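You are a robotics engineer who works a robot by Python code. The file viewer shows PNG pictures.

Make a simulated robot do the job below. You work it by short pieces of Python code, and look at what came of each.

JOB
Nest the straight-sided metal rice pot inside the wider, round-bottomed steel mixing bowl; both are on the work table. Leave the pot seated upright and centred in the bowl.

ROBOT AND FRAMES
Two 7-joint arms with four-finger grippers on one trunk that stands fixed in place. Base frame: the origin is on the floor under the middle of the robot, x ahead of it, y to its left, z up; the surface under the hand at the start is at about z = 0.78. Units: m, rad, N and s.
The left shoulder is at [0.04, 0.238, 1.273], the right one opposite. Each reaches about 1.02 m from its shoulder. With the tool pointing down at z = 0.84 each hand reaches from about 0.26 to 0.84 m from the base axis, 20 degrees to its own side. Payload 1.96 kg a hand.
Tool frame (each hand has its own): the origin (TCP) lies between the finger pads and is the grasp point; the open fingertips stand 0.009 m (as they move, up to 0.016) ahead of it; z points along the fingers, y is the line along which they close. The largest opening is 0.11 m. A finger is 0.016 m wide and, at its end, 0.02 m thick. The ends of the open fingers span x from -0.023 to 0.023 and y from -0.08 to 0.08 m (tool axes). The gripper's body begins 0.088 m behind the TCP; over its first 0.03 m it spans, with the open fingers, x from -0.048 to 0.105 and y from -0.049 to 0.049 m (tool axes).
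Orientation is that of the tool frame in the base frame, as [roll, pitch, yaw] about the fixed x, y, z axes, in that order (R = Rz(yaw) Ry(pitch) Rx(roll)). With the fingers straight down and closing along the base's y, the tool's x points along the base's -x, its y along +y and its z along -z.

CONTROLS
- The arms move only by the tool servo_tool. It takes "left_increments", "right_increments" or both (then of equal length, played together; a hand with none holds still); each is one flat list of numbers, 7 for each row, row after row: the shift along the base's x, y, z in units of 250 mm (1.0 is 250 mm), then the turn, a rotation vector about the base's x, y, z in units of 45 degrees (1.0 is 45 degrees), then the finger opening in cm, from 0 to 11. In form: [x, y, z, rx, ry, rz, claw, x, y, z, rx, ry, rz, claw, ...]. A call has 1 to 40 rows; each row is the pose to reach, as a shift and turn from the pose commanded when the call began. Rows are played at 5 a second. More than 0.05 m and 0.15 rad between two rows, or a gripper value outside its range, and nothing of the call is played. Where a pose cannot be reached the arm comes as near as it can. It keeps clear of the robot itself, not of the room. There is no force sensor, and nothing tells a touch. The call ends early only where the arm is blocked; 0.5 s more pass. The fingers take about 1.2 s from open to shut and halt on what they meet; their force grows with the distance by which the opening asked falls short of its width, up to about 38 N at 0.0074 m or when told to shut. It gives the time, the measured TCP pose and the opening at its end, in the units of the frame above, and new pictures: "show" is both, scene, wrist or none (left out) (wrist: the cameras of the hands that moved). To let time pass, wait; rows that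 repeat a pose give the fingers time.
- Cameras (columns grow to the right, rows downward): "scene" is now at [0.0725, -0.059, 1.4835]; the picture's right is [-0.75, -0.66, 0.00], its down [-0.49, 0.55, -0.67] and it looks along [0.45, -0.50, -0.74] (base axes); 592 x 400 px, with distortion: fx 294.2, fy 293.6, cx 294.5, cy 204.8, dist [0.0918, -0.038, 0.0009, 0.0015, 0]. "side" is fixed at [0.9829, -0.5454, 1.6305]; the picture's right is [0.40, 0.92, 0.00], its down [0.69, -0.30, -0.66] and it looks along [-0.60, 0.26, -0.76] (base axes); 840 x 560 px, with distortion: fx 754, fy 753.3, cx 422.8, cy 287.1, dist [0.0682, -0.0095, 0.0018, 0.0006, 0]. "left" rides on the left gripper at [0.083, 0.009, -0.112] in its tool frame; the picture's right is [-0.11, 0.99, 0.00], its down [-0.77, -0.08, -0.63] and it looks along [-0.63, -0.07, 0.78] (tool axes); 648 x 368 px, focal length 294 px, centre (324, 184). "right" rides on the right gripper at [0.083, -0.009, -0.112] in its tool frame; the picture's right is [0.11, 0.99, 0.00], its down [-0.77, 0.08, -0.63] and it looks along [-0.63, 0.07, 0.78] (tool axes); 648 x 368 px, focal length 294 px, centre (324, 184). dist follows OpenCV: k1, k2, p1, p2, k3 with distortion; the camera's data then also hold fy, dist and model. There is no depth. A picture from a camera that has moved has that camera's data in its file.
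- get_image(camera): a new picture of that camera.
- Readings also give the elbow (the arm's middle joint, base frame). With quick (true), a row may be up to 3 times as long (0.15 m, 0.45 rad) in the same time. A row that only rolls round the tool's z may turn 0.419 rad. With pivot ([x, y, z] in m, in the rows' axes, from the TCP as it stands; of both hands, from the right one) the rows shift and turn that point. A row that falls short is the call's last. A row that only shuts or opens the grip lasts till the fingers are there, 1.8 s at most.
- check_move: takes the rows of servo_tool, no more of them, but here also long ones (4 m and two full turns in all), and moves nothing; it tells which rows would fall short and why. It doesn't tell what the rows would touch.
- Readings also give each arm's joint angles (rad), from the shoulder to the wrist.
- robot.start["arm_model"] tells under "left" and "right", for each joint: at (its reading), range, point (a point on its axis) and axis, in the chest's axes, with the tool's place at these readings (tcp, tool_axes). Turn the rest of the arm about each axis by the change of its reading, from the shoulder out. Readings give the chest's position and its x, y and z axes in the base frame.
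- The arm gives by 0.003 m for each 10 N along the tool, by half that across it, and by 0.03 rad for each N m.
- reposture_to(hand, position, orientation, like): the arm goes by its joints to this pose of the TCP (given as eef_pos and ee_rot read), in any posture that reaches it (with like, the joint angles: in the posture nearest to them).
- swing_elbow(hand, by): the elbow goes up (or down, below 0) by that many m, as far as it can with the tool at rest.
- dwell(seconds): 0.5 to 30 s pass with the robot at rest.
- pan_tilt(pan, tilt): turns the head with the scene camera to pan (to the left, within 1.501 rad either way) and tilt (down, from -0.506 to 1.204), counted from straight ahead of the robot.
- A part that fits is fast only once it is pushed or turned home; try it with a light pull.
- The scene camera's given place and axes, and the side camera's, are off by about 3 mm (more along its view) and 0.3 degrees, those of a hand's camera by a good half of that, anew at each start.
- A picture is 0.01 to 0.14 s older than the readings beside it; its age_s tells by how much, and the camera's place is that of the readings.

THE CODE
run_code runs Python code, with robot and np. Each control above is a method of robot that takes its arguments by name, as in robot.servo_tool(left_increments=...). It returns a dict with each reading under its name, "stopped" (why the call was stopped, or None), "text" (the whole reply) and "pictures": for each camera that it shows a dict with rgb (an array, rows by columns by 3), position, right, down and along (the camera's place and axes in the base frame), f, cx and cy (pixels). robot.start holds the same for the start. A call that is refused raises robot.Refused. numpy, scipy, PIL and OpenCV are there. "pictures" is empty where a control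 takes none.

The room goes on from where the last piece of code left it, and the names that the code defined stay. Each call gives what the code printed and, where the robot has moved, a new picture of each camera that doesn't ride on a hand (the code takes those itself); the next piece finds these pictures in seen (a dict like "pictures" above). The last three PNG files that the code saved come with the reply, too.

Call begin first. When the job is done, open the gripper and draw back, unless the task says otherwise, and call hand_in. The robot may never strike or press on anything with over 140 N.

Request:
begin()

```text
The code runs in /workdir/runs/start0.
clock: 0.0
left_eef_pos: [0.4402, -0.0776, 1.1706]
left_ee_rot: [-3.141, 0.0, 2.634]
left_width: 0.1097
left_joint angles: [2.016, 0.129, -1.731, 1.874, -1.653, 1.618, -2.466]
left_elbow: [0.4426, 0.2631, 1.4609]
right_eef_pos: [0.482, -0.5477, 1.2212]
right_ee_rot: [-3.141, 0.0, 2.631]
right_width: 0.1102
right_joint angles: [1.67, -0.101, 1.218, 1.723, 0.454, 2.463, 1.028]
right_elbow: [0.4805, -0.2231, 1.3289]
chest position: [-0.0009, -0.0002, 1.2731]
chest axes: [[1.0, 0.0, 0.0], [0.0, 1.0, 0.0], [0.0, 0.0, 1.0]]
head pan, tilt: [-0.845, 0.833]
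at 0 s; pictures: scene, side
```

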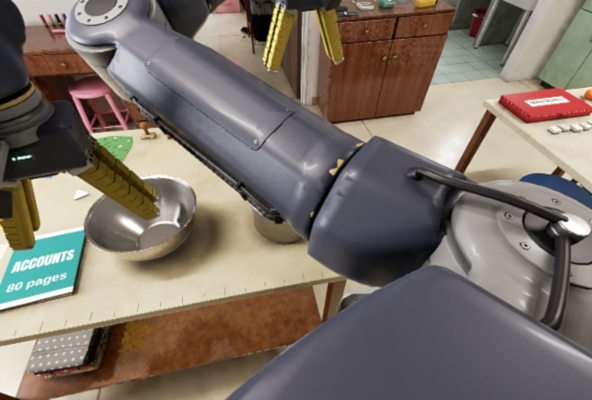

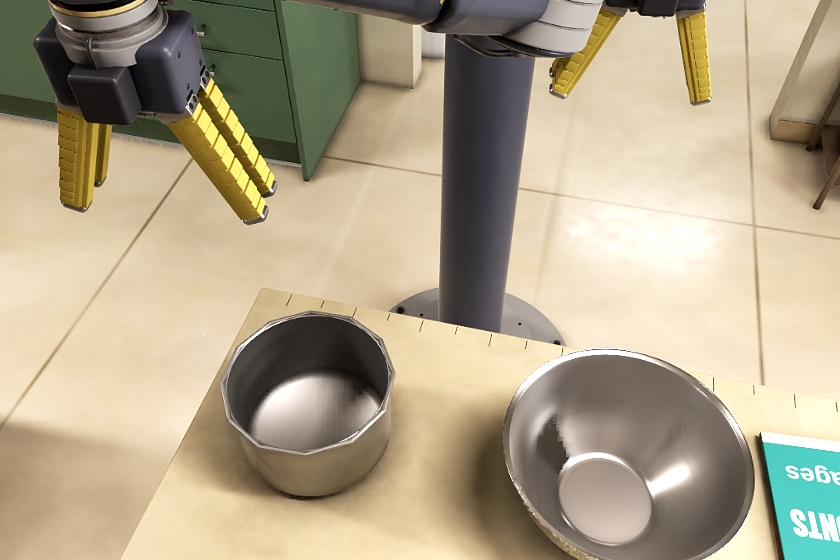

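```python
from PIL import Image
print(robot.start.keys())
for k,v in robot.start['pictures'].items():
    print(k,{a:b for a,b in v.items() if a!='rgb'})
print(robot.start['arm_model'])
P={}
for c in ['left','right','side']:
    r=robot.get_image(camera=c)
    P[c]=r['pictures'][c]
    print(c,{a:b for a,b in P[c].items() if a!='rgb'})
    im=Image.fromarray(P[c]['rgb'])
    im=im.resize((im.width*2,im.height*2),Image.LANCZOS)
    im.save(c+'.png')
print(r['text'])
```

```text
dict_keys(['stopped', 'text', 'clock', 'left_eef_pos', 'left_ee_rot', 'left_width', 'left_joint angles', 'left_elbow', 'right_eef_pos', 'right_ee_rot', 'right_width', 'right_joint angles', 'right_elbow', 'chest position', 'chest axes', 'head pan, tilt', 'pictures', 'arm_model'])
scene {'position': array([ 0.0725, -0.059 ,  1.4835]), 'right': array([-0.7473, -0.6644,  0.    ]), 'down': array([-0.4916,  0.5529, -0.6728]), 'along': array([ 0.4471, -0.5028, -0.7398]), 'f': 294.2, 'cx': 294.5, 'cy': 204.8, 'fy': 293.6, 'dist': array([ 0.0918, -0.038 ,  0.0009,  0.0015,  0.    ]), 'model': 'radial', 'age_s': 0.033}
right {'position': array([ 0.406 , -0.5169,  1.333 ]), 'right': array([ 0.3915,  0.9202, -0.0018]), 'down': array([ 0.7151, -0.303 ,  0.6299]), 'along': array([ 0.5791, -0.2479, -0.7766]), 'f': 293.6, 'cx': 324.0, 'cy': 184.0, 'age_s': 0.022}
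left {'position': array([ 0.3721, -0.0294,  1.2824]), 'right': array([ 5.763e-01,  8.173e-01, -5.000e-04]), 'down': array([ 0.6348, -0.4471,  0.6302]), 'along': array([ 0.5148, -0.3635, -0.7764]), 'f': 293.6, 'cx': 324.0, 'cy': 184.0, 'age_s': 0.033}
side {'position': array([ 0.9829, -0.5454,  1.6305]), 'right': array([0.3974, 0.9176, 0.    ]), 'down': array([ 0.6932, -0.3002, -0.6552]), 'along': array([-0.6012,  0.2604, -0.7555]), 'f': 754.0, 'cx': 422.8, 'cy': 287.1, 'fy': 753.3, 'dist': array([ 0.0682, -0.0095,  0.0018,  0.0006,  0.    ]), 'model': 'radial', 'age_s': 0.03}
{'left': {'at': [2.0162, 0.12863, -1.73137, 1.87501, -1.6537, 1.61844, -2.46598], 'range': [[-1.15192, 2.96706], [-0.40143, 2.56563], [-2.56563, 2.56563], [0.03491, 2.51327], [-2.86234, 2.86234], [-2.86234, 2.86234], [-3.00197, 3.00197]], 'point': [[0.04, 0.1611, 0.0], [0.04, 0.2383, 0.0], [0.1588, 0.2553, 0.0567], [0.4421, 0.2627, 0.1861], [0.4619, 0.1501, 0.1753], [0.4401, -0.077, 0.1254], [0.4401, -0.077, 0.0704]], 'axis': [[0.0, -1.0, 0.0], [-0.4309, 0.0, 0.9024], [-0.8949, -0.1282, -0.4273], [0.4069, 0.1586, -0.8996], [0.0933, 0.9725, 0.2136], [0.8017, 0.3276, 0.5], [-0.0001, 0.0009, 1.0]], 'slides': [False, False, False, False, False, False, False], 'tcp': [0.4401, -0.0772, -0.1025], 'tool_axes': [[-0.8739, 0.4862, -0.0006], [0.4862, 0.8739, -0.0007], [0.0001, -0.0009, -1.0]]}, 'right': {'at': [1.67028, -0.10071, 1.21841, 1.72212, 0.45448, 2.46283, 1.02887], 'range': [[-1.15192, 2.96706], [-0.40143, 2.56563], [-2.56563, 2.56563], [0.03491, 2.51327], [-2.86234, 2.86234], [-2.86234, 2.86234], [-3.00197, 3.00197]], 'point': [[0.04, -0.1611, 0.0], [0.04, -0.2383, 0.0], [0.1714, -0.225, 0.0131], [0.4801, -0.2247, 0.0554], [0.5028, -0.3292, 0.0971], [0.4817, -0.5484, 0.1751], [0.4818, -0.5484, 0.1201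]], 'axis': [[0.0, -1.0, 0.0], [0.0994, 0.0, -0.995], [0.99, 0.1005, 0.0989], [0.1278, -0.3433, -0.9305], [-0.0903, -0.9383, 0.3338], [0.4297, -0.7522, -0.4996], [0.0005, -0.0005, -1.0]], 'slides': [False, False, False, False, False, False, False], 'tcp': [0.4818, -0.5485, -0.0528], 'tool_axes': [[-0.8728, 0.488, -0.0007], [0.488, 0.8728, -0.0002], [0.0005, -0.0005, -1.0]]}}
left {'position': array([ 0.3721, -0.0294,  1.2824]), 'right': array([ 5.763e-01,  8.173e-01, -5.000e-04]), 'down': array([ 0.6348, -0.4471,  0.6302]), 'along': array([ 0.5148, -0.3635, -0.7764]), 'f': 293.6, 'cx': 324.0, 'cy': 184.0, 'age_s': 0.033}
right {'position': array([ 0.406 , -0.5169,  1.333 ]), 'right': array([ 0.3915,  0.9202, -0.0018]), 'down': array([ 0.7151, -0.303 ,  0.6299]), 'along': array([ 0.5791, -0.2479, -0.7766]), 'f': 293.6, 'cx': 324.0, 'cy': 184.0, 'age_s': 0.022}
side {'position': array([ 0.9829, -0.5454,  1.6305]), 'right': array([0.3974, 0.9176, 0.    ]), 'down': array([ 0.6932, -0.3002, -0.6552]), 'along': array([-0.6012,  0.2604, -0.7555]), 'f': 754.0, 'cx': 422.8, 'cy': 287.1, 'fy': 753.3, 'dist': array([ 0.0682, -0.0095,  0.0018,  0.0006,  0.    ]), 'model': 'radial', 'age_s': 0.03}
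taken
at 0 s; pictures: left.png, right.png, side.png
```

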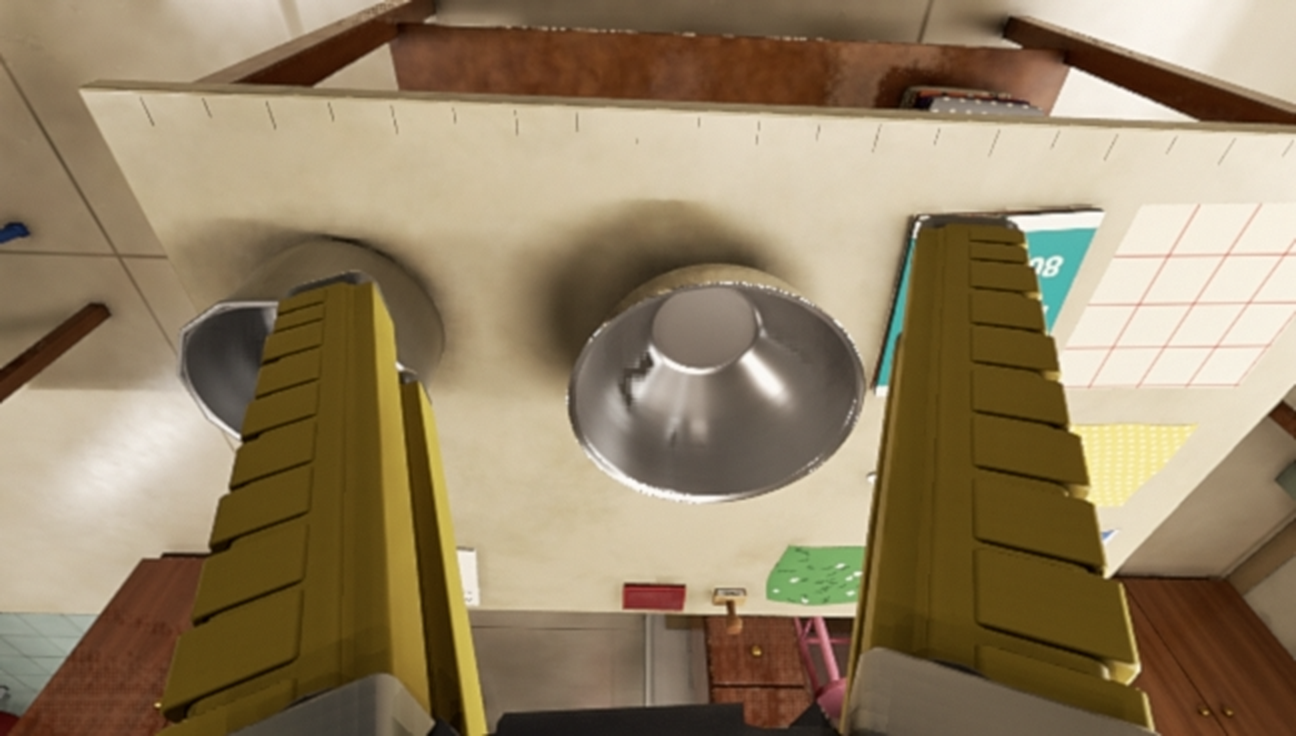

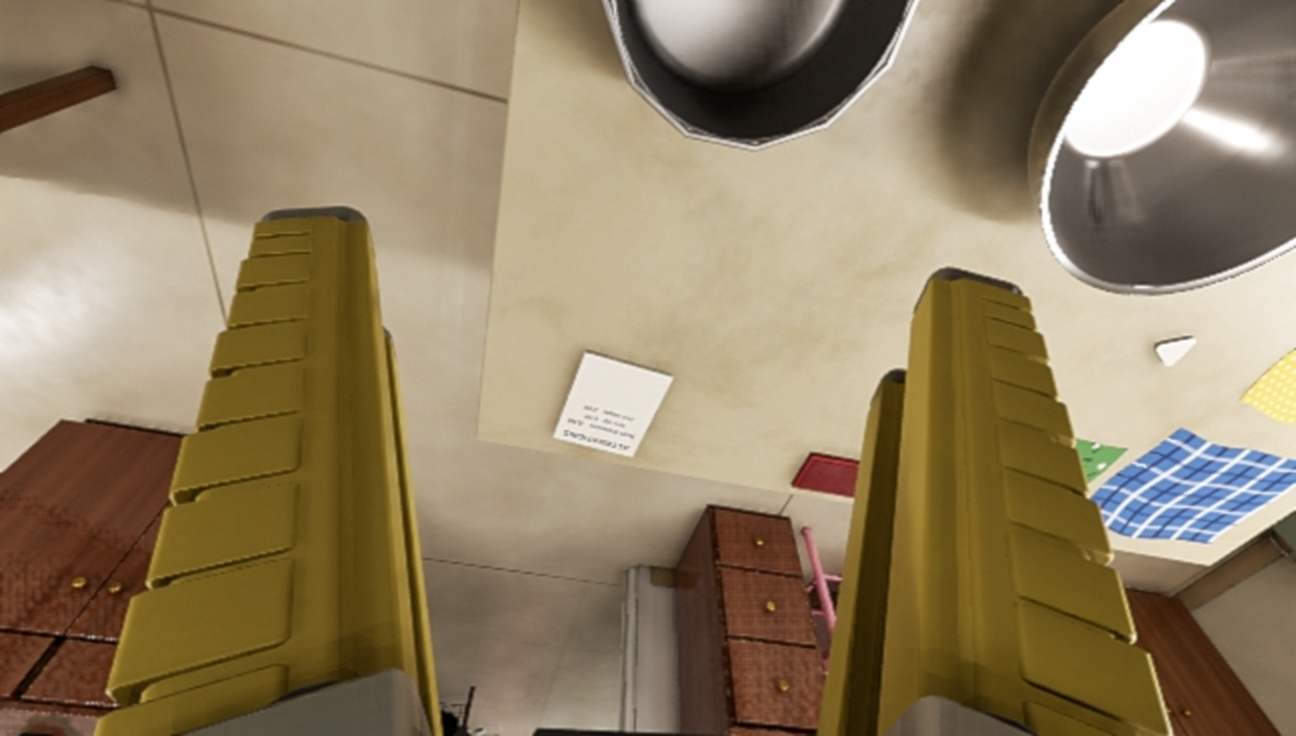

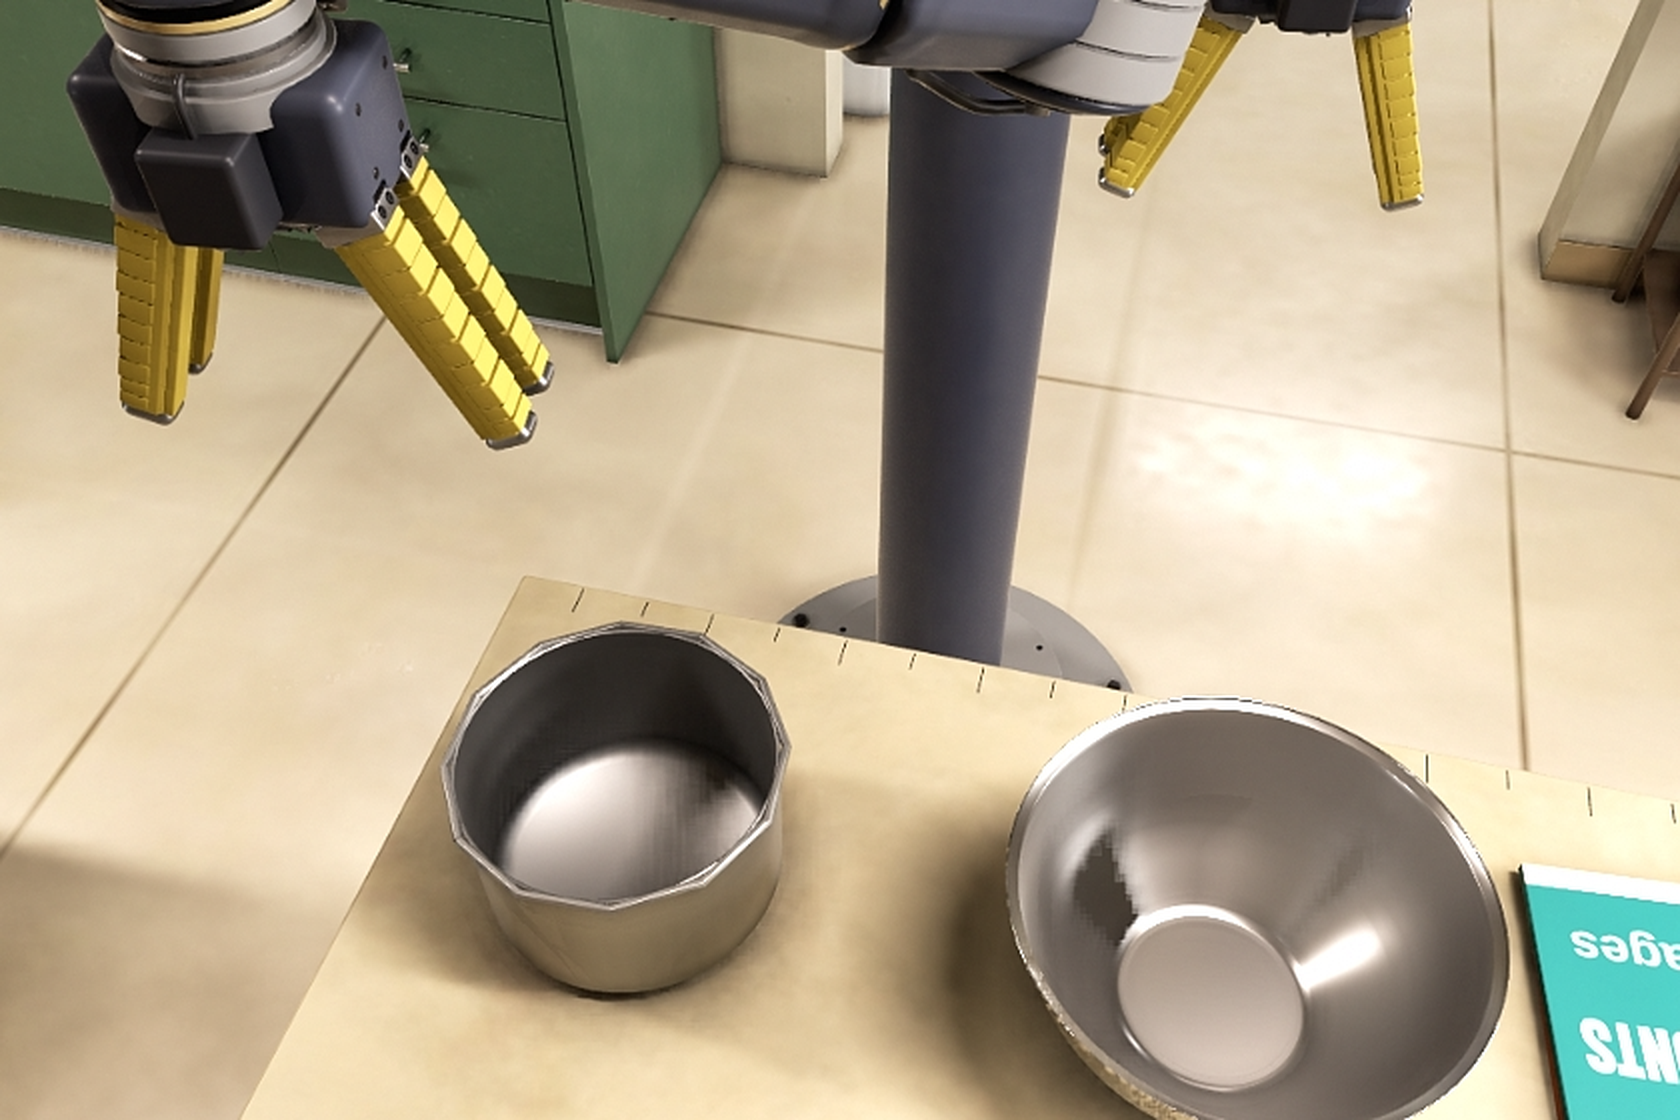

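```python
import cv2
from scipy.optimize import least_squares
from scipy.spatial.transform import Rotation as Rot
def Kd(c):
    K=np.array([[c['f'],0,c['cx']],[0,c.get('fy',c['f']),c['cy']],[0,0,1.]])
    return K,np.array(c.get('dist',np.zeros(5)),float)
def RC(c): return np.array([c['right'],c['down'],c['along']])
def ray(c,uv):
    K,d=Kd(c)
    n=cv2.undistortPoints(np.array(uv,float).reshape(-1,1,2),K,d).reshape(-1,2)
    v=np.c_[n,np.ones(len(n))]@RC(c)
    return v/np.linalg.norm(v,axis=1)[:,None]
def onz(c,uv,z):
    v=ray(c,uv); t=(z-c['position'][2])/v[:,2]
    return c['position']+v*t[:,None]
def proj(c,X):
    K,d=Kd(c)
    Xc=(np.array(X,float).reshape(-1,3)-c['position'])@RC(c).T
    return cv2.projectPoints(Xc,np.zeros(3),np.zeros(3),K,d)[0].reshape(-1,2)
def tri(obs):
    A=np.zeros((3,3));b=np.zeros(3)
    for c,uv in obs:
        v=ray(c,[uv])[0];M=np.eye(3)-np.outer(v,v);A+=M;b+=M@c['position']
    X=np.linalg.solve(A,b)
    return X,[np.round(proj(c,X)[0]-uv,1) for c,uv in obs]
def fitc(obs,x0):
    def res(p):
        o=[]
        for c,uv in obs:
            X=onz(c,uv,p[2]); o+=list(np.hypot(X[:,0]-p[0],X[:,1]-p[1])-p[3])
        return np.array(o)
    s=least_squares(res,x0);return s.x,np.round(s.fun*1000,1)
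h=lambda a:(np.array(a,float)+.5)/2-.5
potS=h([(624,622),(707,632),(766,679),(791,746),(773,821),(706,884),(612,909),(516,894),(456,842),(443,769),(471,698),(537,646)])
potR=h([(753,151),(829,125),(893,66),(684,135),(628,77)])
potL=h([(181,331),(180,377),(205,417),(215,303)])
print('pot',fitc([(P['side'],potS),(P['right'],potR),(P['left'],potL)],[.4,-.45,.88,.09]))
bS=h([(1220,697),(1100,720),(1030,790),(1006,880),(1030,980),(1510,950),(1480,850),(1400,760),(1310,712),(1480,1050)])
bL=h([(568,400),(600,462),(700,502),(800,476),(866,385),(830,315),(720,280),(620,316)])
bR=h([(1041,205),(1060,262),(1140,295),(1240,277),(1060,130)])
print('bowl',fitc([(P['side'],bS),(P['right'],bR),(P['left'],bL)],[.5,-.15,.88,.13]))
print('corner',tri([(P['side'],h((524,576))),(P['left'],h((82,91)))]))
print('bowl bottom',tri([(P['side'],h((1211,1002))),(P['left'],h((705,328))),(P['right'],h((1135,88)))]))
print('book',tri([(P['side'],h((1521,865))),(P['left'],h((915,215)))]))
```

```text
pot (array([ 0.47691989, -0.46960726,  0.90136605,  0.10002128]), array([-0.9,  1.6, -0.5, -0.4,  1. ,  0.7, -1.2,  0.5,  1.3, -0.3,  0.3,
       -1.2, -0.5, -1.5,  0.8, -0.3, -0.6, -0.4, -0.6,  1.8,  0.3]))
bowl (array([ 0.69620072, -0.18451957,  0.90293768,  0.12966162]), array([-1.2,  0.8, -0.3,  1.1,  3.4,  0.9,  0.9,  0.7,  0.5, -0.6, -1. ,
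       -1. ,  0.8,  5.2, -0.8,  1.1, -2.8, -0.2, -4.6, -1.5, -1.5,  1.3,
       -1.1]))
corner (array([ 0.21108225, -0.47213042,  0.77794303]), [array([0.4, 0.5]), array([-0.8, -0.1])])
bowl bottom (array([ 0.69647638, -0.18320469,  0.77797155]), [array([ 0.4, -3.5]), array([ 1.1, -0.4]), array([-3.5,  2.1])])
book (array([0.69768363, 0.03830497, 0.78246898]), [array([-1.8,  0.2]), array([1.2, 0.1])])
at 0 s; pictures: none, as the robot has not moved
```

```python
def circ(cx,cy,z,r,n=120):
    a=np.linspace(0,2*np.pi,n);return np.c_[cx+r*np.cos(a),cy+r*np.sin(a),np.full(n,z)]
def crop(c,box,s,name,curves=(),pts=()):
    x0,y0,x1,y1=box
    im=cv2.resize(np.ascontiguousarray(c['rgb'][y0:y1,x0:x1]),None,fx=s,fy=s,interpolation=cv2.INTER_CUBIC)
    cols=[(255,0,0),(0,200,0),(0,0,255),(255,0,255),(0,200,200),(255,140,0)]
    for i,X in enumerate(curves):
        uv=(proj(c,X)-[x0,y0]+.5)*s-.5
        for p in uv: cv2.circle(im,(int(round(p[0])),int(round(p[1]))),1,cols[i%6],-1)
    for X in pts:
        p=((proj(c,X)-[x0,y0]+.5)*s-.5)[0]
        cv2.drawMarker(im,(int(round(p[0])),int(round(p[1]))),(255,0,0),cv2.MARKER_CROSS,14,1)
    Image.fromarray(im).save(name)
def unc(uv,box,s): return (np.array(uv,float)+.5)/s-.5+np.array(box[:2])
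pc=(0.477,-0.4696);bc=(0.6962,-0.1845)
crop(P['side'],(200,290,420,520),5,'a.png',[circ(*pc,.9014,.1),circ(*pc,.778,.09),circ(*pc,.778,.08)])
crop(P['left'],(70,100,450,270),4,'b.png',[circ(*pc,.9014,.1),circ(*pc,.778,.09),circ(*bc,.903,.13),circ(*bc,.83,.095)])
P['scene']=robot.start['pictures']['scene']
crop(P['scene'],(70,160,330,280),5,'c.png',[circ(*pc,.9014,.1),circ(*pc,.778,.09),circ(*bc,.903,.13),circ(*bc,.83,.095)])
```

```text
at 0 s; pictures: a.png, b.png, c.png
```

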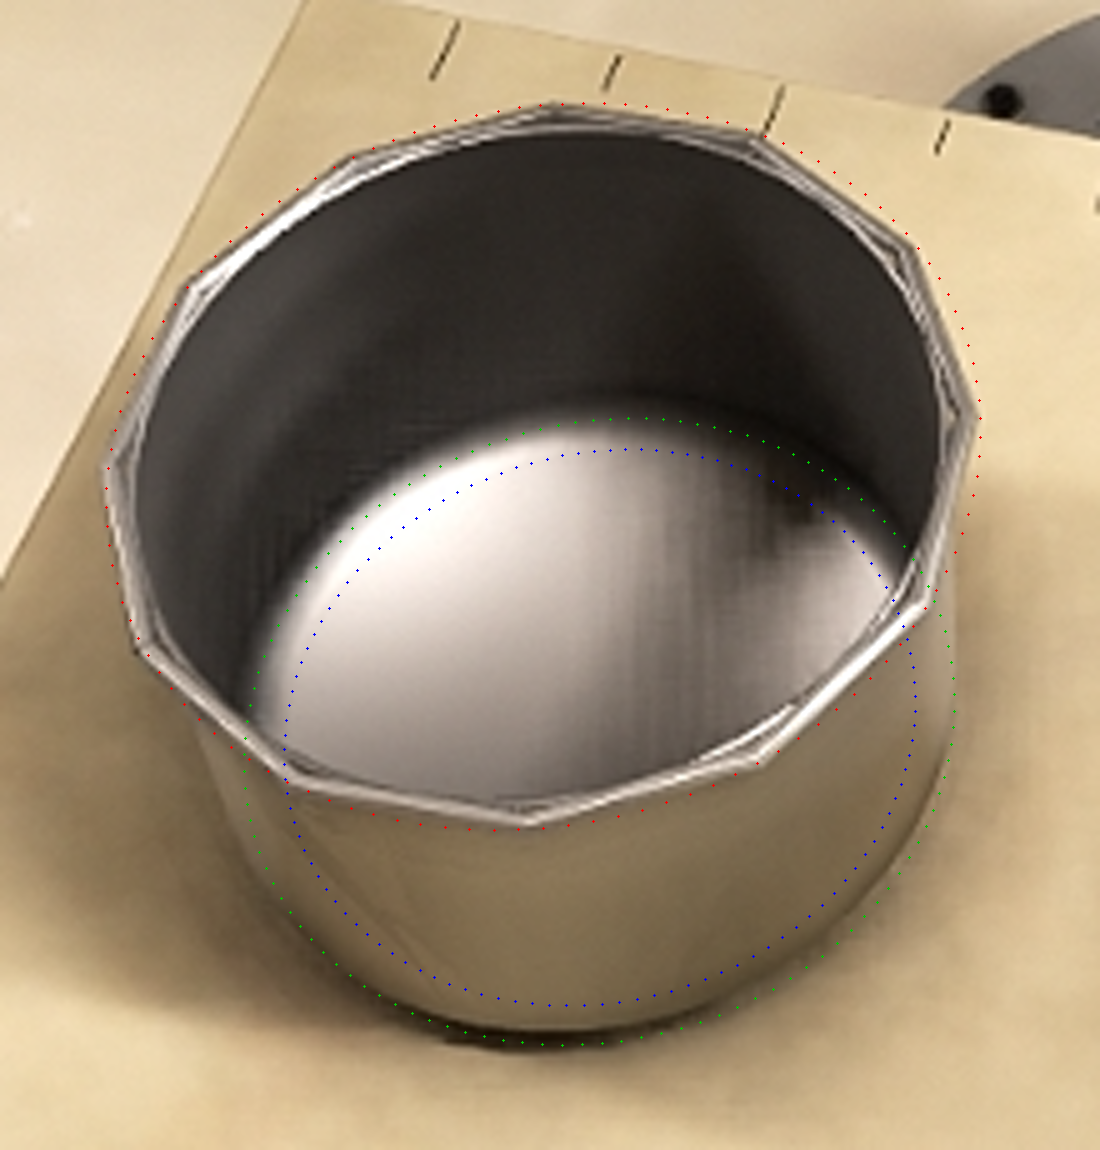

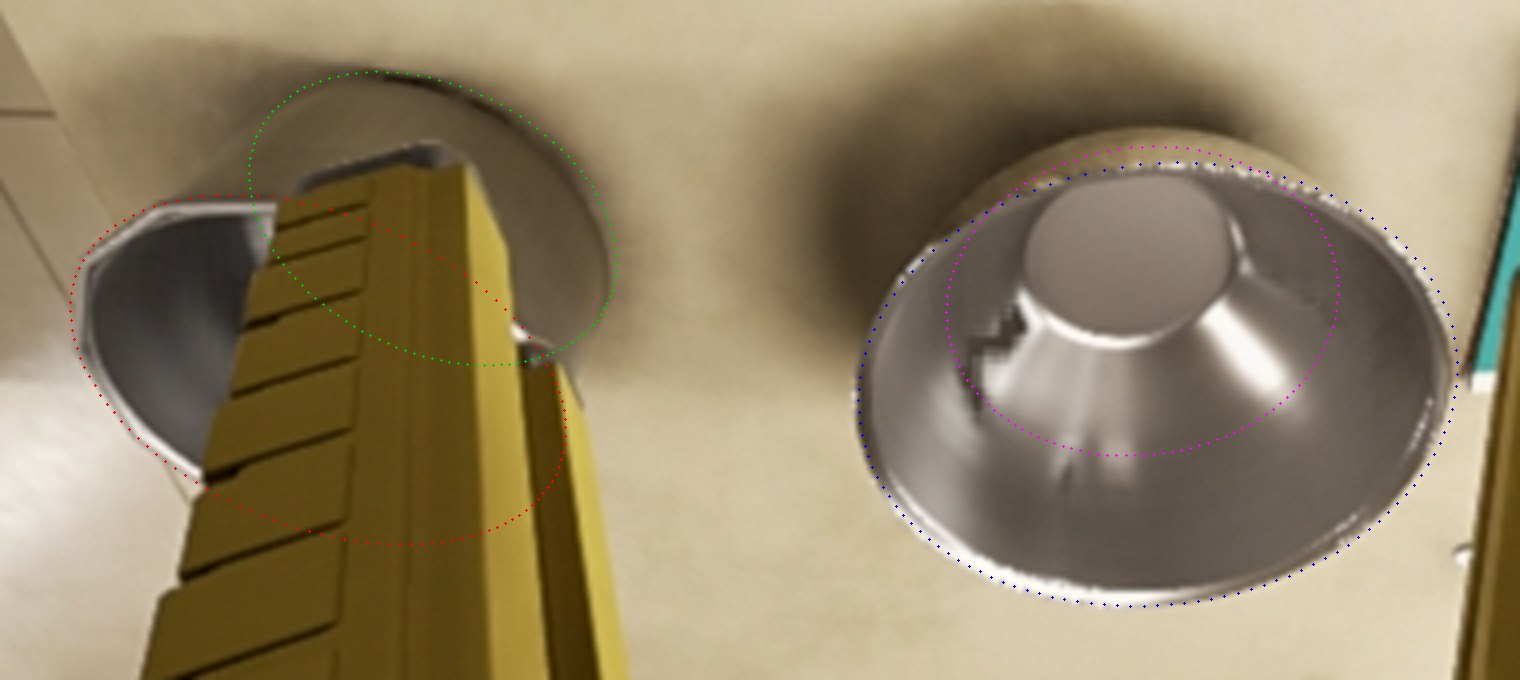

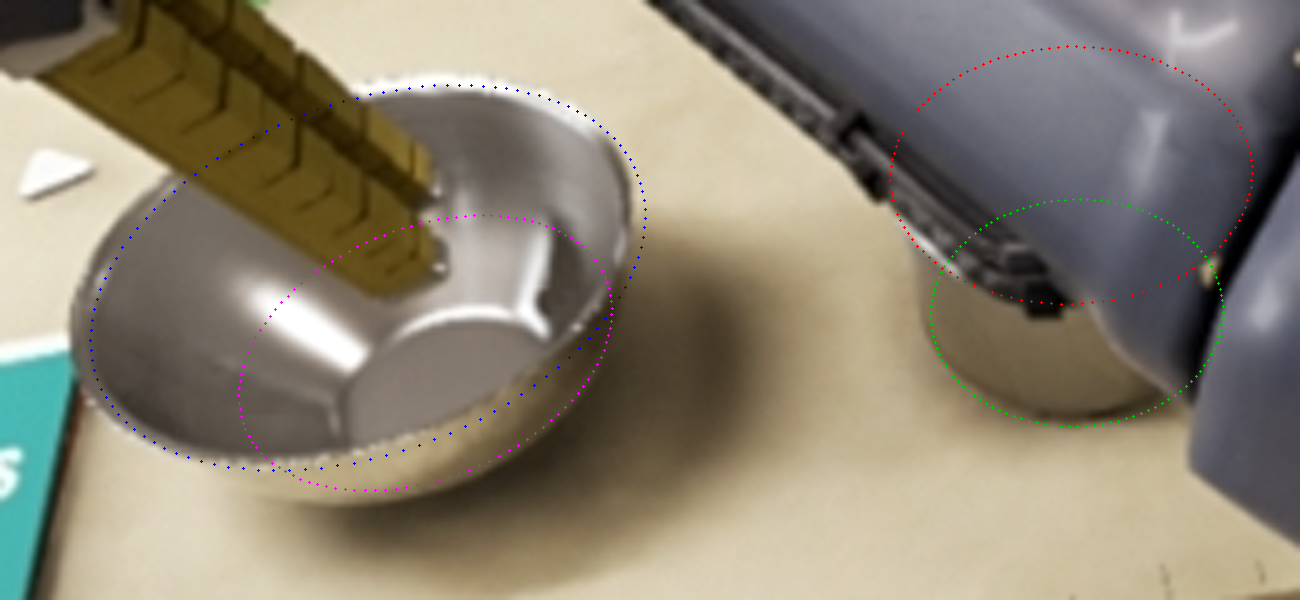

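```python
S=dict(robot.start)
def Rof(e): return Rot.from_euler('xyz',e)
def Rdown(ang):
    # tool pointing down, closing axis y at angle ang (deg) from base +x
    a=np.radians(ang);y=np.array([np.cos(a),np.sin(a),0]);z=np.array([0,0,-1.]);x=np.cross(y,z)
    return Rot.from_matrix(np.c_[x,y,z])
CMD={hh:[np.array(S[hh+'_eef_pos'],float),Rof(S[hh+'_ee_rot']),11.0] for hh in ('left','right')}
def mkrows(hand,p,R,g,n):
    p0,R0,g0=CMD[hand];rv=(R*R0.inv()).as_rotvec();rows=[]
    for i in range(1,n+1):
        t=i/n; s=t
        rows+=list((np.array(p)-p0)*s/.25)+list(rv*s/(np.pi/4))+[g]
    return [float(x) for x in rows]
def nrows(hand,p,R,step,astep):
    p0,R0,g0=CMD[hand]
    return int(max(1,np.ceil(np.linalg.norm(np.array(p)-p0)/step),np.ceil((R*R0.inv()).magnitude()/astep)))
def chk(**t):
    n=max(nrows(hh,v[0],v[1],.04,.12) for hh,v in t.items())
    r=robot.check_move(**{hh+'_increments':mkrows(hh,v[0],v[1],CMD[hh][2],n) for hh,v in t.items()})
    print(r['text'])
def rep(r):
    global S;S=r
    print('stopped',r['stopped'],'t',r['clock'])
    for hh in('left','right'):
        print(hh,np.round(r[hh+'_eef_pos'],4),'err mm',np.round((np.array(r[hh+'_eef_pos'])-CMD[hh][0])*1000,1),'roterr deg',np.round(np.degrees((Rof(r[hh+'_ee_rot'])*CMD[hh][1].inv()).as_rotvec()),1),'w',r[hh+'_width'],'elb',r[hh+'_elbow'])
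def go(step=.025,astep=.1,**t):
    t={hh:(CMD[hh][0] if v[0] is None else np.array(v[0],float),CMD[hh][1] if v[1] is None else v[1],CMD[hh][2] if v[2] is None else v[2]) for hh,v in t.items()}
    n=max(nrows(hh,v[0],v[1],step,astep) for hh,v in t.items())
    r=robot.servo_tool(**{hh+'_increments':mkrows(hh,*v,n) for hh,v in t.items()})
    for hh,v in t.items(): CMD[hh]=list(v)
    rep(r)
    if r['stopped']: print(r['text'])
    return r
def pic(c): 
    P[c]=robot.get_image(camera=c)['pictures'][c];return P[c]
def save(c,name=None,s=2):
    im=Image.fromarray(pic(c)['rgb']);im.resize((im.width*s,im.height*s),Image.LANCZOS).save(name or c+'.png')
go(right=(None,None,0))
crop(pic('side'),(0,0,320,280),4,'a.png')
save('right')
for ang in (61,90,110,130):
    u=np.array([np.cos(np.radians(ang)),np.sin(np.radians(ang)),0])
    print('ang',ang)
    chk(left=(np.r_[pc,.87]+.094*u,Rdown(ang)),right=(np.r_[pc,.87]-.094*u,Rdown(ang)))
```

```text
stopped None t 1.4
left [ 0.4402 -0.0776  1.1706] err mm [0. 0. 0.] roterr deg [0. 0. 0.] w 0.1097 elb [0.4426, 0.2631, 1.4609]
right [ 0.4822 -0.5477  1.2212] err mm [0.2 0.  0. ] roterr deg [ 0.  -0.1  0. ] w 0.0001 elb [0.4786, -0.2257, 1.3293]
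ang 61
left hand would fall short: row 2, 3, 9, 10, 11 (row 2: the arm would meet the other arm; short by 0.024 m and 0.0 rad; no clear posture reaches the last pose from here; it does with the tool turned by [-0.506, -0.14, 0.0] rad about the base axes)
ang 90
left hand would fall short: row 2, 9, 10, 11 (row 2: the arm would meet the other arm; short by 0.018 m and 0.017 rad; no clear posture reaches the last pose from here; it does with the tool turned by [-0.524, 0.0, 0.0] rad about the base axes)
ang 110
left hand would fall short: row 2, 9, 10, 11 (row 2: the arm would meet the other arm; short by 0.022 m and 0.052 rad; no clear posture reaches the last pose from here; it does with the tool turned by [-0.489, -0.175, 0.0] rad about the base axes)
ang 130
left hand would fall short: row 2, 9, 10, 11 (row 2: the arm would meet the other arm; short by 0.029 m and 0.087 rad; no clear posture reaches the last pose from here; it does with the tool turned by [-0.524, 0.052, 0.0] rad about the base axes)
at 1 s; pictures: scene, side, a.png, right.png
```

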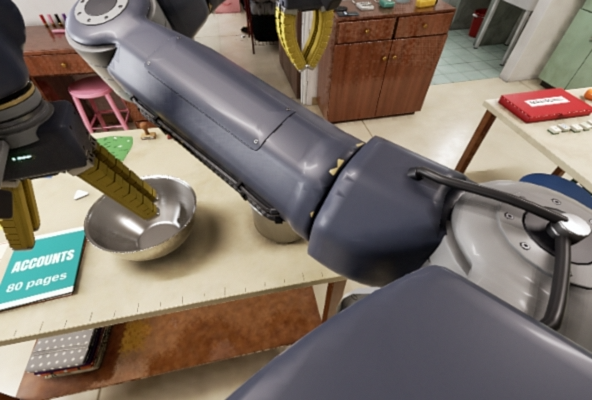

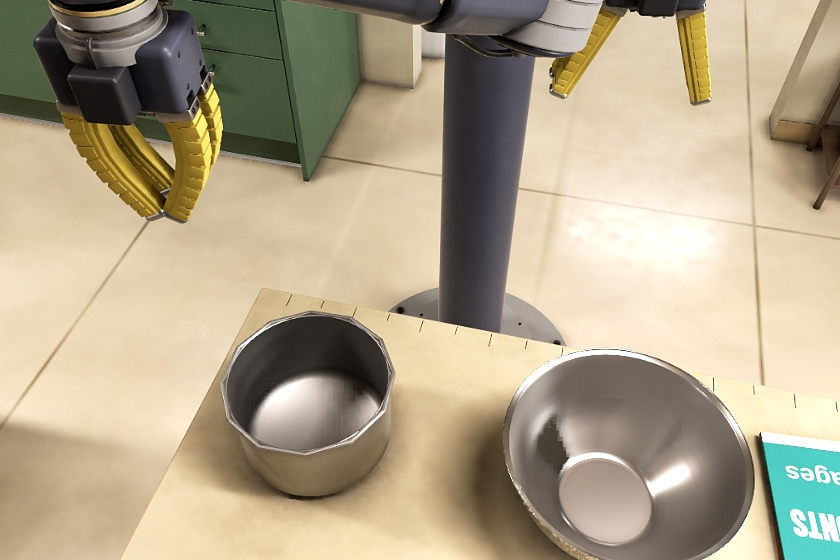

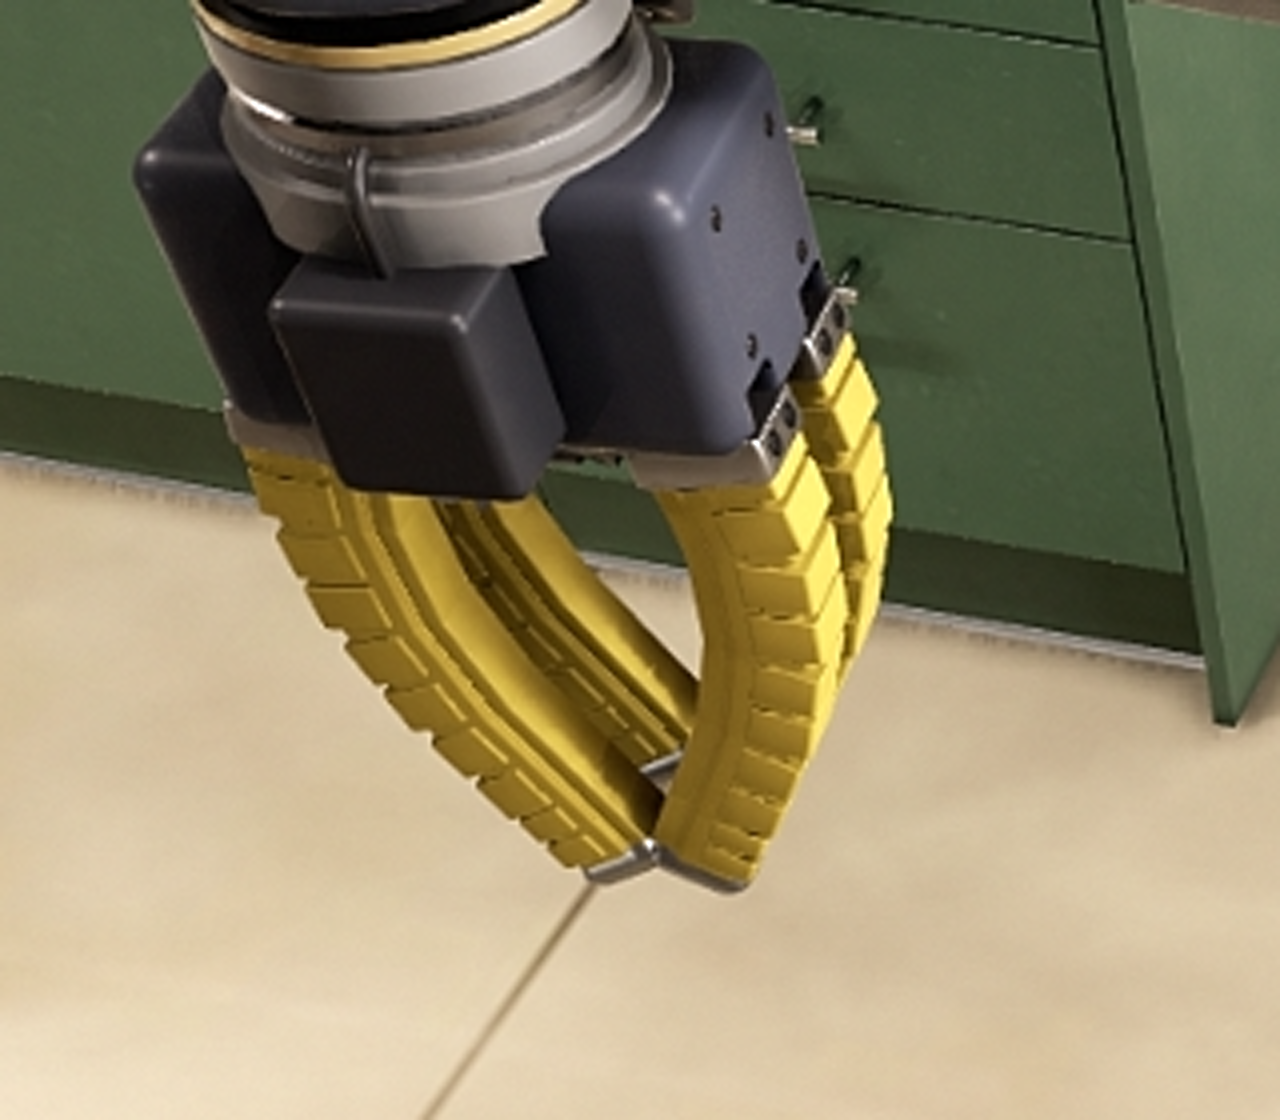

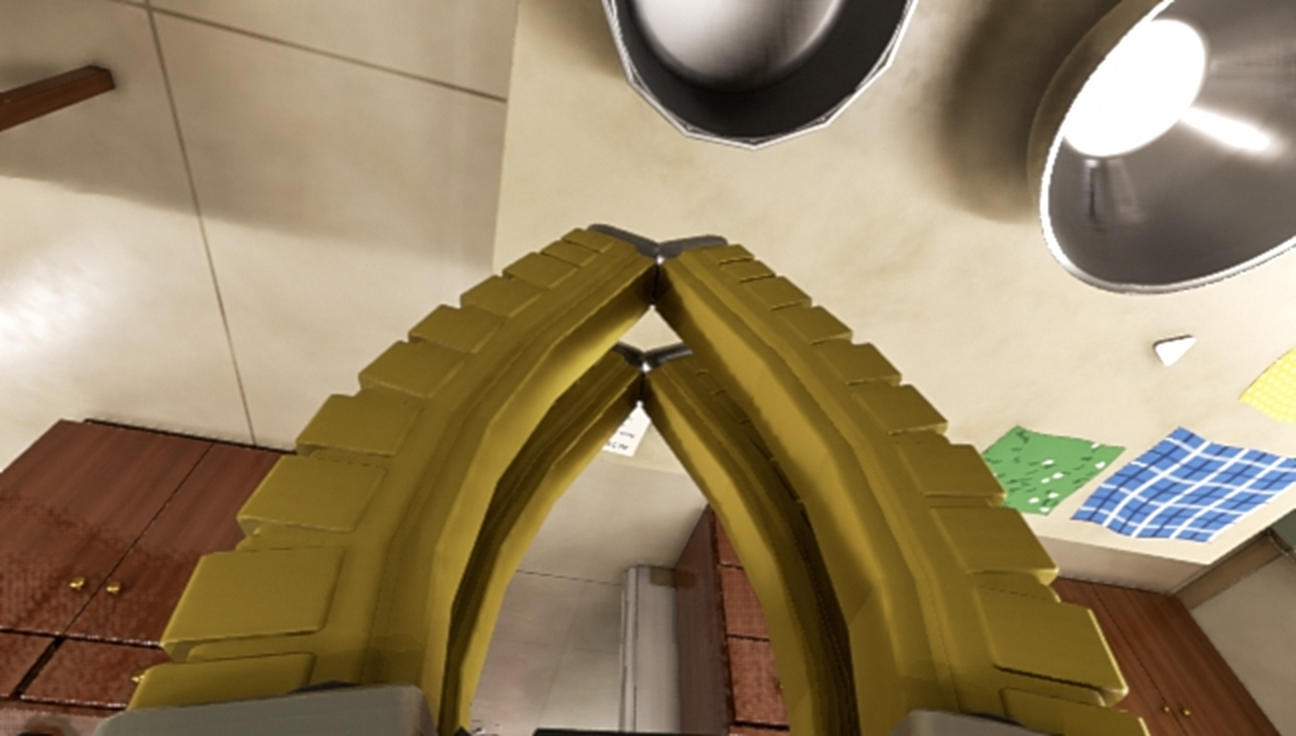

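```python
AM=robot.start['arm_model'];CH=np.array(robot.start['chest position'])
def fk(hand,q):
    m=AM[hand];R=np.eye(3);t=np.zeros(3);pts=[]
    for i in range(7):
        p=np.array(m['point'][i]);a=np.array(m['axis'][i]);a=a/np.linalg.norm(a)
        pts.append(R@p+t+CH)
        Ri=Rot.from_rotvec(a*(q[i]-m['at'][i])).as_matrix()
        t=R@(p-Ri@p)+t;R=R@Ri
    return R@np.array(m['tcp'])+t+CH,Rot.from_matrix(R@np.array(m['tool_axes']).T),np.array(pts)
def ik(hand,p,R,q0,elb=None,w=.02):
    rg=np.array(AM[hand]['range'])
    def res(q):
        pp,RR,pts=fk(hand,q)
        o=[(pp-p)*10,(RR*R.inv()).as_rotvec()*2]
        if elb is not None:o.append(w*(pts[3]-elb))
        return np.concatenate(o)
    s=least_squares(res,np.clip(q0,rg[:,0]+.06,rg[:,1]-.06),bounds=(rg[:,0]+.05,rg[:,1]-.05))
    return s.x,np.linalg.norm(s.fun[:6]),fk(hand,s.x)[2]
def grip(c,z,ang,side,lean,r=.094):
    u=np.array([np.cos(np.radians(ang)),np.sin(np.radians(ang)),0])*side
    ax=np.cross([0,0,1.],u)
    return np.r_[c[0],c[1],z]+r*u,Rot.from_rotvec(ax*np.radians(lean))*Rdown(ang)
print(fk('left',S['left_joint angles'])[:1],fk('right',S['right_joint angles'])[:1])
rng=np.random.default_rng(0)
np.set_printoptions(precision=3,suppress=True,linewidth=160)
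for ang in (90,110):
  for hand,side,lean,elb in (('left',1,18,[.4,.1,1.2]),('right',-1,5,[.1,-.7,1.2])):
    for c,z in((pc,.875),(pc,1.02),(bc,1.02),(bc,.92)):
        p,R=grip(c,z,ang,side,lean)
        sols=[]
        rg=np.array(AM[hand]['range'])
        for k in range(8):
            q0=np.array(S[hand+'_joint angles']) if k==0 else rng.uniform(rg[:,0],rg[:,1])
            q,e,pts=ik(hand,p,R,q0,np.array(elb),w=.05)
            if e<.01 and not any(np.abs(q-s).max()<.3 for s in sols):
                sols.append(q);print(ang,hand,c,z,k,q,'elb',pts[3])
        if not sols: print(ang,hand,c,z,'none')
```

```text
(array([ 0.43947276, -0.07756565,  1.17083333]),) (array([ 0.48108609, -0.5486173 ,  1.2202939 ]),)
90 left (0.477, -0.4696) 0.875 none
90 left (0.477, -0.4696) 1.02 none
90 left (0.6962, -0.1845) 1.02 0 [ 1.206 -0.006 -0.904  1.098 -2.744  2.086 -2.952] elb [0.46  0.209 1.134]
90 left (0.6962, -0.1845) 1.02 3 [ 1.019 -0.293 -0.25   1.098  1.487 -2.639  1.666] elb [0.415 0.103 1.079]
90 left (0.6962, -0.1845) 1.02 6 [ 1.019 -0.293 -0.251  1.098  2.436  2.639  2.615] elb [0.415 0.103 1.079]
90 left (0.6962, -0.1845) 0.92 0 [ 1.568  0.032 -2.021  1.025 -1.402  1.104 -2.603] elb [0.482 0.222 1.257]
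90 left (0.6962, -0.1845) 0.92 2 [ 1.57   0.031 -2.025  1.026  2.341 -1.101  1.134] elb [0.482 0.222 1.258]
90 right (0.477, -0.4696) 0.875 0 [0.849 0.006 1.131 1.663 1.09  2.812 0.556] elb [ 0.38  -0.271  0.991]
90 right (0.477, -0.4696) 0.875 3 [ 0.681  1.292 -0.908  1.662 -2.211  1.629  2.952] elb [ 0.147 -0.657  1.172]
90 right (0.477, -0.4696) 0.875 5 [1.908 0.306 2.516 1.663 0.913 0.749 1.408] elb [ 0.441 -0.39   1.386]
90 right (0.477, -0.4696) 0.875 6 [ 0.826  1.317 -1.102  1.663  1.914 -1.555  0.763] elb [ 0.152 -0.659  1.189]
90 right (0.477, -0.4696) 1.02 0 [ 1.206 -0.02   1.214  1.756  0.637  2.812  0.283] elb [ 0.457 -0.261  1.126]
90 right (0.477, -0.4696) 1.02 1 [2.281 0.338 2.516 1.756 0.391 0.754 1.789] elb [ 0.368 -0.404  1.521]
90 right (0.477, -0.4696) 1.02 2 [ 0.821  1.346 -0.736  1.756  2.209 -2.048  1.032] elb [ 0.144 -0.665  1.209]
90 right (0.6962, -0.1845) 1.02 0 [ 1.156 -0.351  0.837  1.337  0.956  2.812  1.208] elb [ 0.436 -0.109  1.123]
90 right (0.6962, -0.1845) 1.02 3 [ 1.425  0.659 -1.376  1.338  2.134 -1.941  1.298] elb [ 0.406 -0.484  1.226]
90 right (0.6962, -0.1845) 1.02 7 [ 1.232  0.596 -1.003  1.338 -2.686  2.264  2.952] elb [ 0.405 -0.464  1.163]
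90 right (0.6962, -0.1845) 0.92 0 [ 0.906 -0.198  0.522  1.284  1.397  2.812  1.457] elb [ 0.401 -0.167  1.026]
90 right (0.6962, -0.1845) 0.92 1 [ 1.295  0.637 -1.407  1.284  1.97  -1.751  1.169] elb [ 0.401 -0.476  1.176]
90 right (0.6962, -0.1845) 0.92 3 [ 1.461  0.638 -1.722  1.284 -1.971  1.53  -2.952] elb [ 0.411 -0.476  1.227]
110 left (0.477, -0.4696) 0.875 none
110 left (0.477, -0.4696) 1.02 none
110 left (0.6962, -0.1845) 1.02 0 [ 1.155  0.045 -0.951  1.345 -2.812  2.082 -2.45 ] elb [0.452 0.231 1.112]
110 left (0.6962, -0.1845) 1.02 1 [ 0.979 -0.142 -0.561  1.345  1.627 -2.505  2.162] elb [0.416 0.158 1.053]
110 left (0.6962, -0.1845) 1.02 3 [ 0.98  -0.141 -0.564  1.345  2.797  2.502 -2.952] elb [0.416 0.158 1.053]
110 left (0.6962, -0.1845) 0.92 0 [ 1.555  0.104 -1.939  1.283 -1.737  1.051 -1.922] elb [0.482 0.254 1.254]
110 left (0.6962, -0.1845) 0.92 3 [ 1.556  0.104 -1.941  1.283  1.971 -1.049  1.784] elb [0.482 0.253 1.255]
110 left (0.6962, -0.1845) 0.92 7 [ 0.827 -0.168 -0.519  1.283  2.812  2.263 -2.917] elb [0.378 0.148 1.001]
110 right (0.477, -0.4696) 0.875 0 [0.848 0.024 1.051 1.561 1.123 2.812 0.325] elb [ 0.381 -0.278  0.993]
110 right (0.477, -0.4696) 0.875 3 [ 1.872  0.264  2.516  1.561 -1.916 -0.816 -1.509] elb [ 0.45  -0.373  1.373]
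110 right (0.477, -0.4696) 0.875 4 [ 0.956  1.238 -1.203  1.561 -2.158  1.621  2.597] elb [ 0.188 -0.647  1.183]
110 right (0.477, -0.4696) 0.875 7 [-1.102  2.21   0.207  1.561 -1.158  0.778  2.671] elb [ 0.294 -0.589  1.366]
110 right (0.477, -0.4696) 1.02 0 [ 1.204 -0.023  1.173  1.655  0.657  2.812  0.047] elb [ 0.457 -0.259  1.126]
110 right (0.477, -0.4696) 1.02 1 [ 1.049  1.278 -0.965  1.655 -2.324  2.079  2.422] elb [ 0.182 -0.654  1.213]
110 right (0.477, -0.4696) 1.02 2 [ 2.213  0.285  2.516  1.656 -2.318 -0.863 -1.216] elb [ 0.391 -0.381  1.503]
110 right (0.477, -0.4696) 1.02 7 [ 1.204 -0.024  1.173  1.656  0.016 -2.812 -0.594] elb [ 0.457 -0.259  1.126]
110 right (0.6962, -0.1845) 1.02 0 [ 1.177 -0.273  0.752  1.145  1.073  2.812  1.008] elb [ 0.448 -0.141  1.13 ]
110 right (0.6962, -0.1845) 1.02 1 [ 1.93  -0.225  2.516  1.146 -1.924 -1.303 -0.535] elb [ 0.456 -0.159  1.401]
110 right (0.6962, -0.1845) 1.02 3 [ 1.177 -0.273  0.752  1.145  0.432 -2.812  0.366] elb [ 0.448 -0.141  1.13 ]
110 right (0.6962, -0.1845) 0.92 0 [ 0.969  0.295 -0.441  1.083  2.812  2.499  2.082] elb [ 0.408 -0.354  1.056]
110 right (0.6962, -0.1845) 0.92 2 [ 1.321  0.54  -1.416  1.084  2.01  -1.782  0.733] elb [ 0.424 -0.438  1.18 ]
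110 right (0.6962, -0.1845) 0.92 4 [ 1.768 -0.209  2.516  1.084  0.595  1.182  1.9  ] elb [ 0.473 -0.166  1.333]
at 1 s; pictures: none, as the robot has not moved
```

```python
V=onz(P['side'],potS,.9014)
print('vertex angles',np.degrees(np.arctan2(V[:,1]-pc[1],V[:,0]-pc[0]))%30)
E=onz(P['side'],[(262,288),(560,346),(838,401)],.778);print('edge',E)
Rl=Rdown(61)
ax=Rl.as_matrix()[:,1]
Rl=Rot.from_rotvec(-ax*np.radians(22))*Rl
print(Rl.as_matrix()[:,2])
chk(left=([.42,.0,.95],Rl))
```

```text
vertex angles [10.432 10.054  9.846  9.983 10.418 10.156 10.309  9.343 10.936 11.925 12.569 12.485]
edge [[ 0.211 -0.472  0.778]
 [ 0.481 -0.119  0.778]
 [ 0.698  0.166  0.778]]
[ 0.328 -0.182 -0.927]
every row is in reach
at 1 s; pictures: scene, side
```

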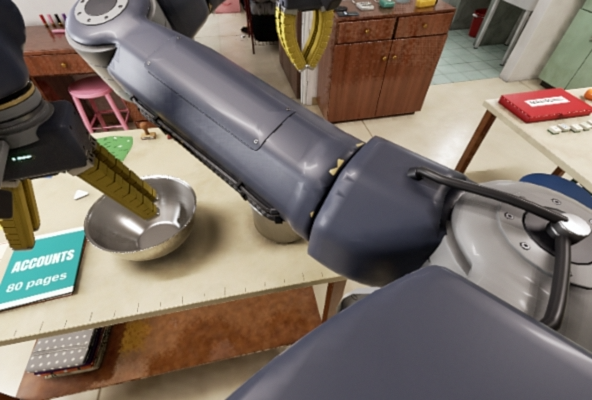

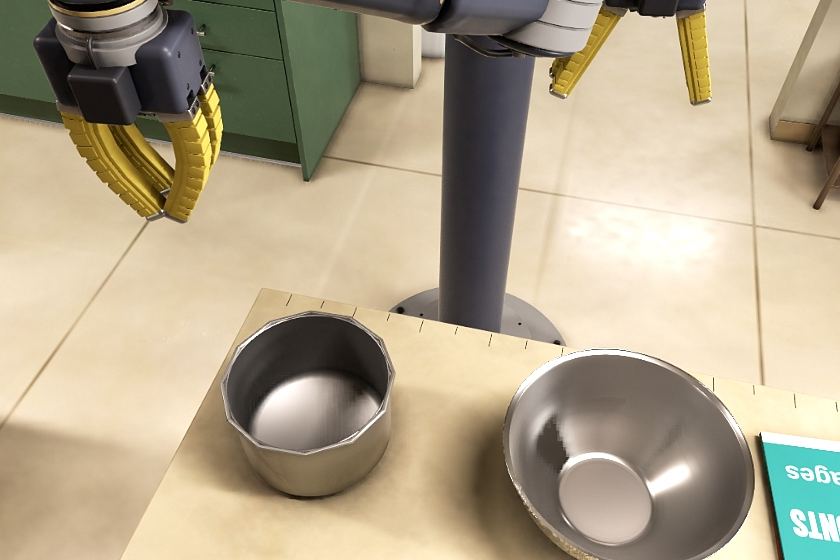

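```python
go(left=([.42,.0,.88],Rl,None))
save('left')
```

```text
stopped None t 4.5
left [0.42  0.002 0.88 ] err mm [0.  2.4 0.1] roterr deg [-0.2  0.2 -0.2] w 0.1097 elb [0.4779, 0.3152, 1.2611]
right [ 0.482 -0.548  1.221] err mm [ 0.2 -0.1 -0.1] roterr deg [ 0.  -0.1  0. ] w 0.0001 elb [0.4786, -0.2257, 1.3293]
at 4 s; pictures: scene, side, left.png
```

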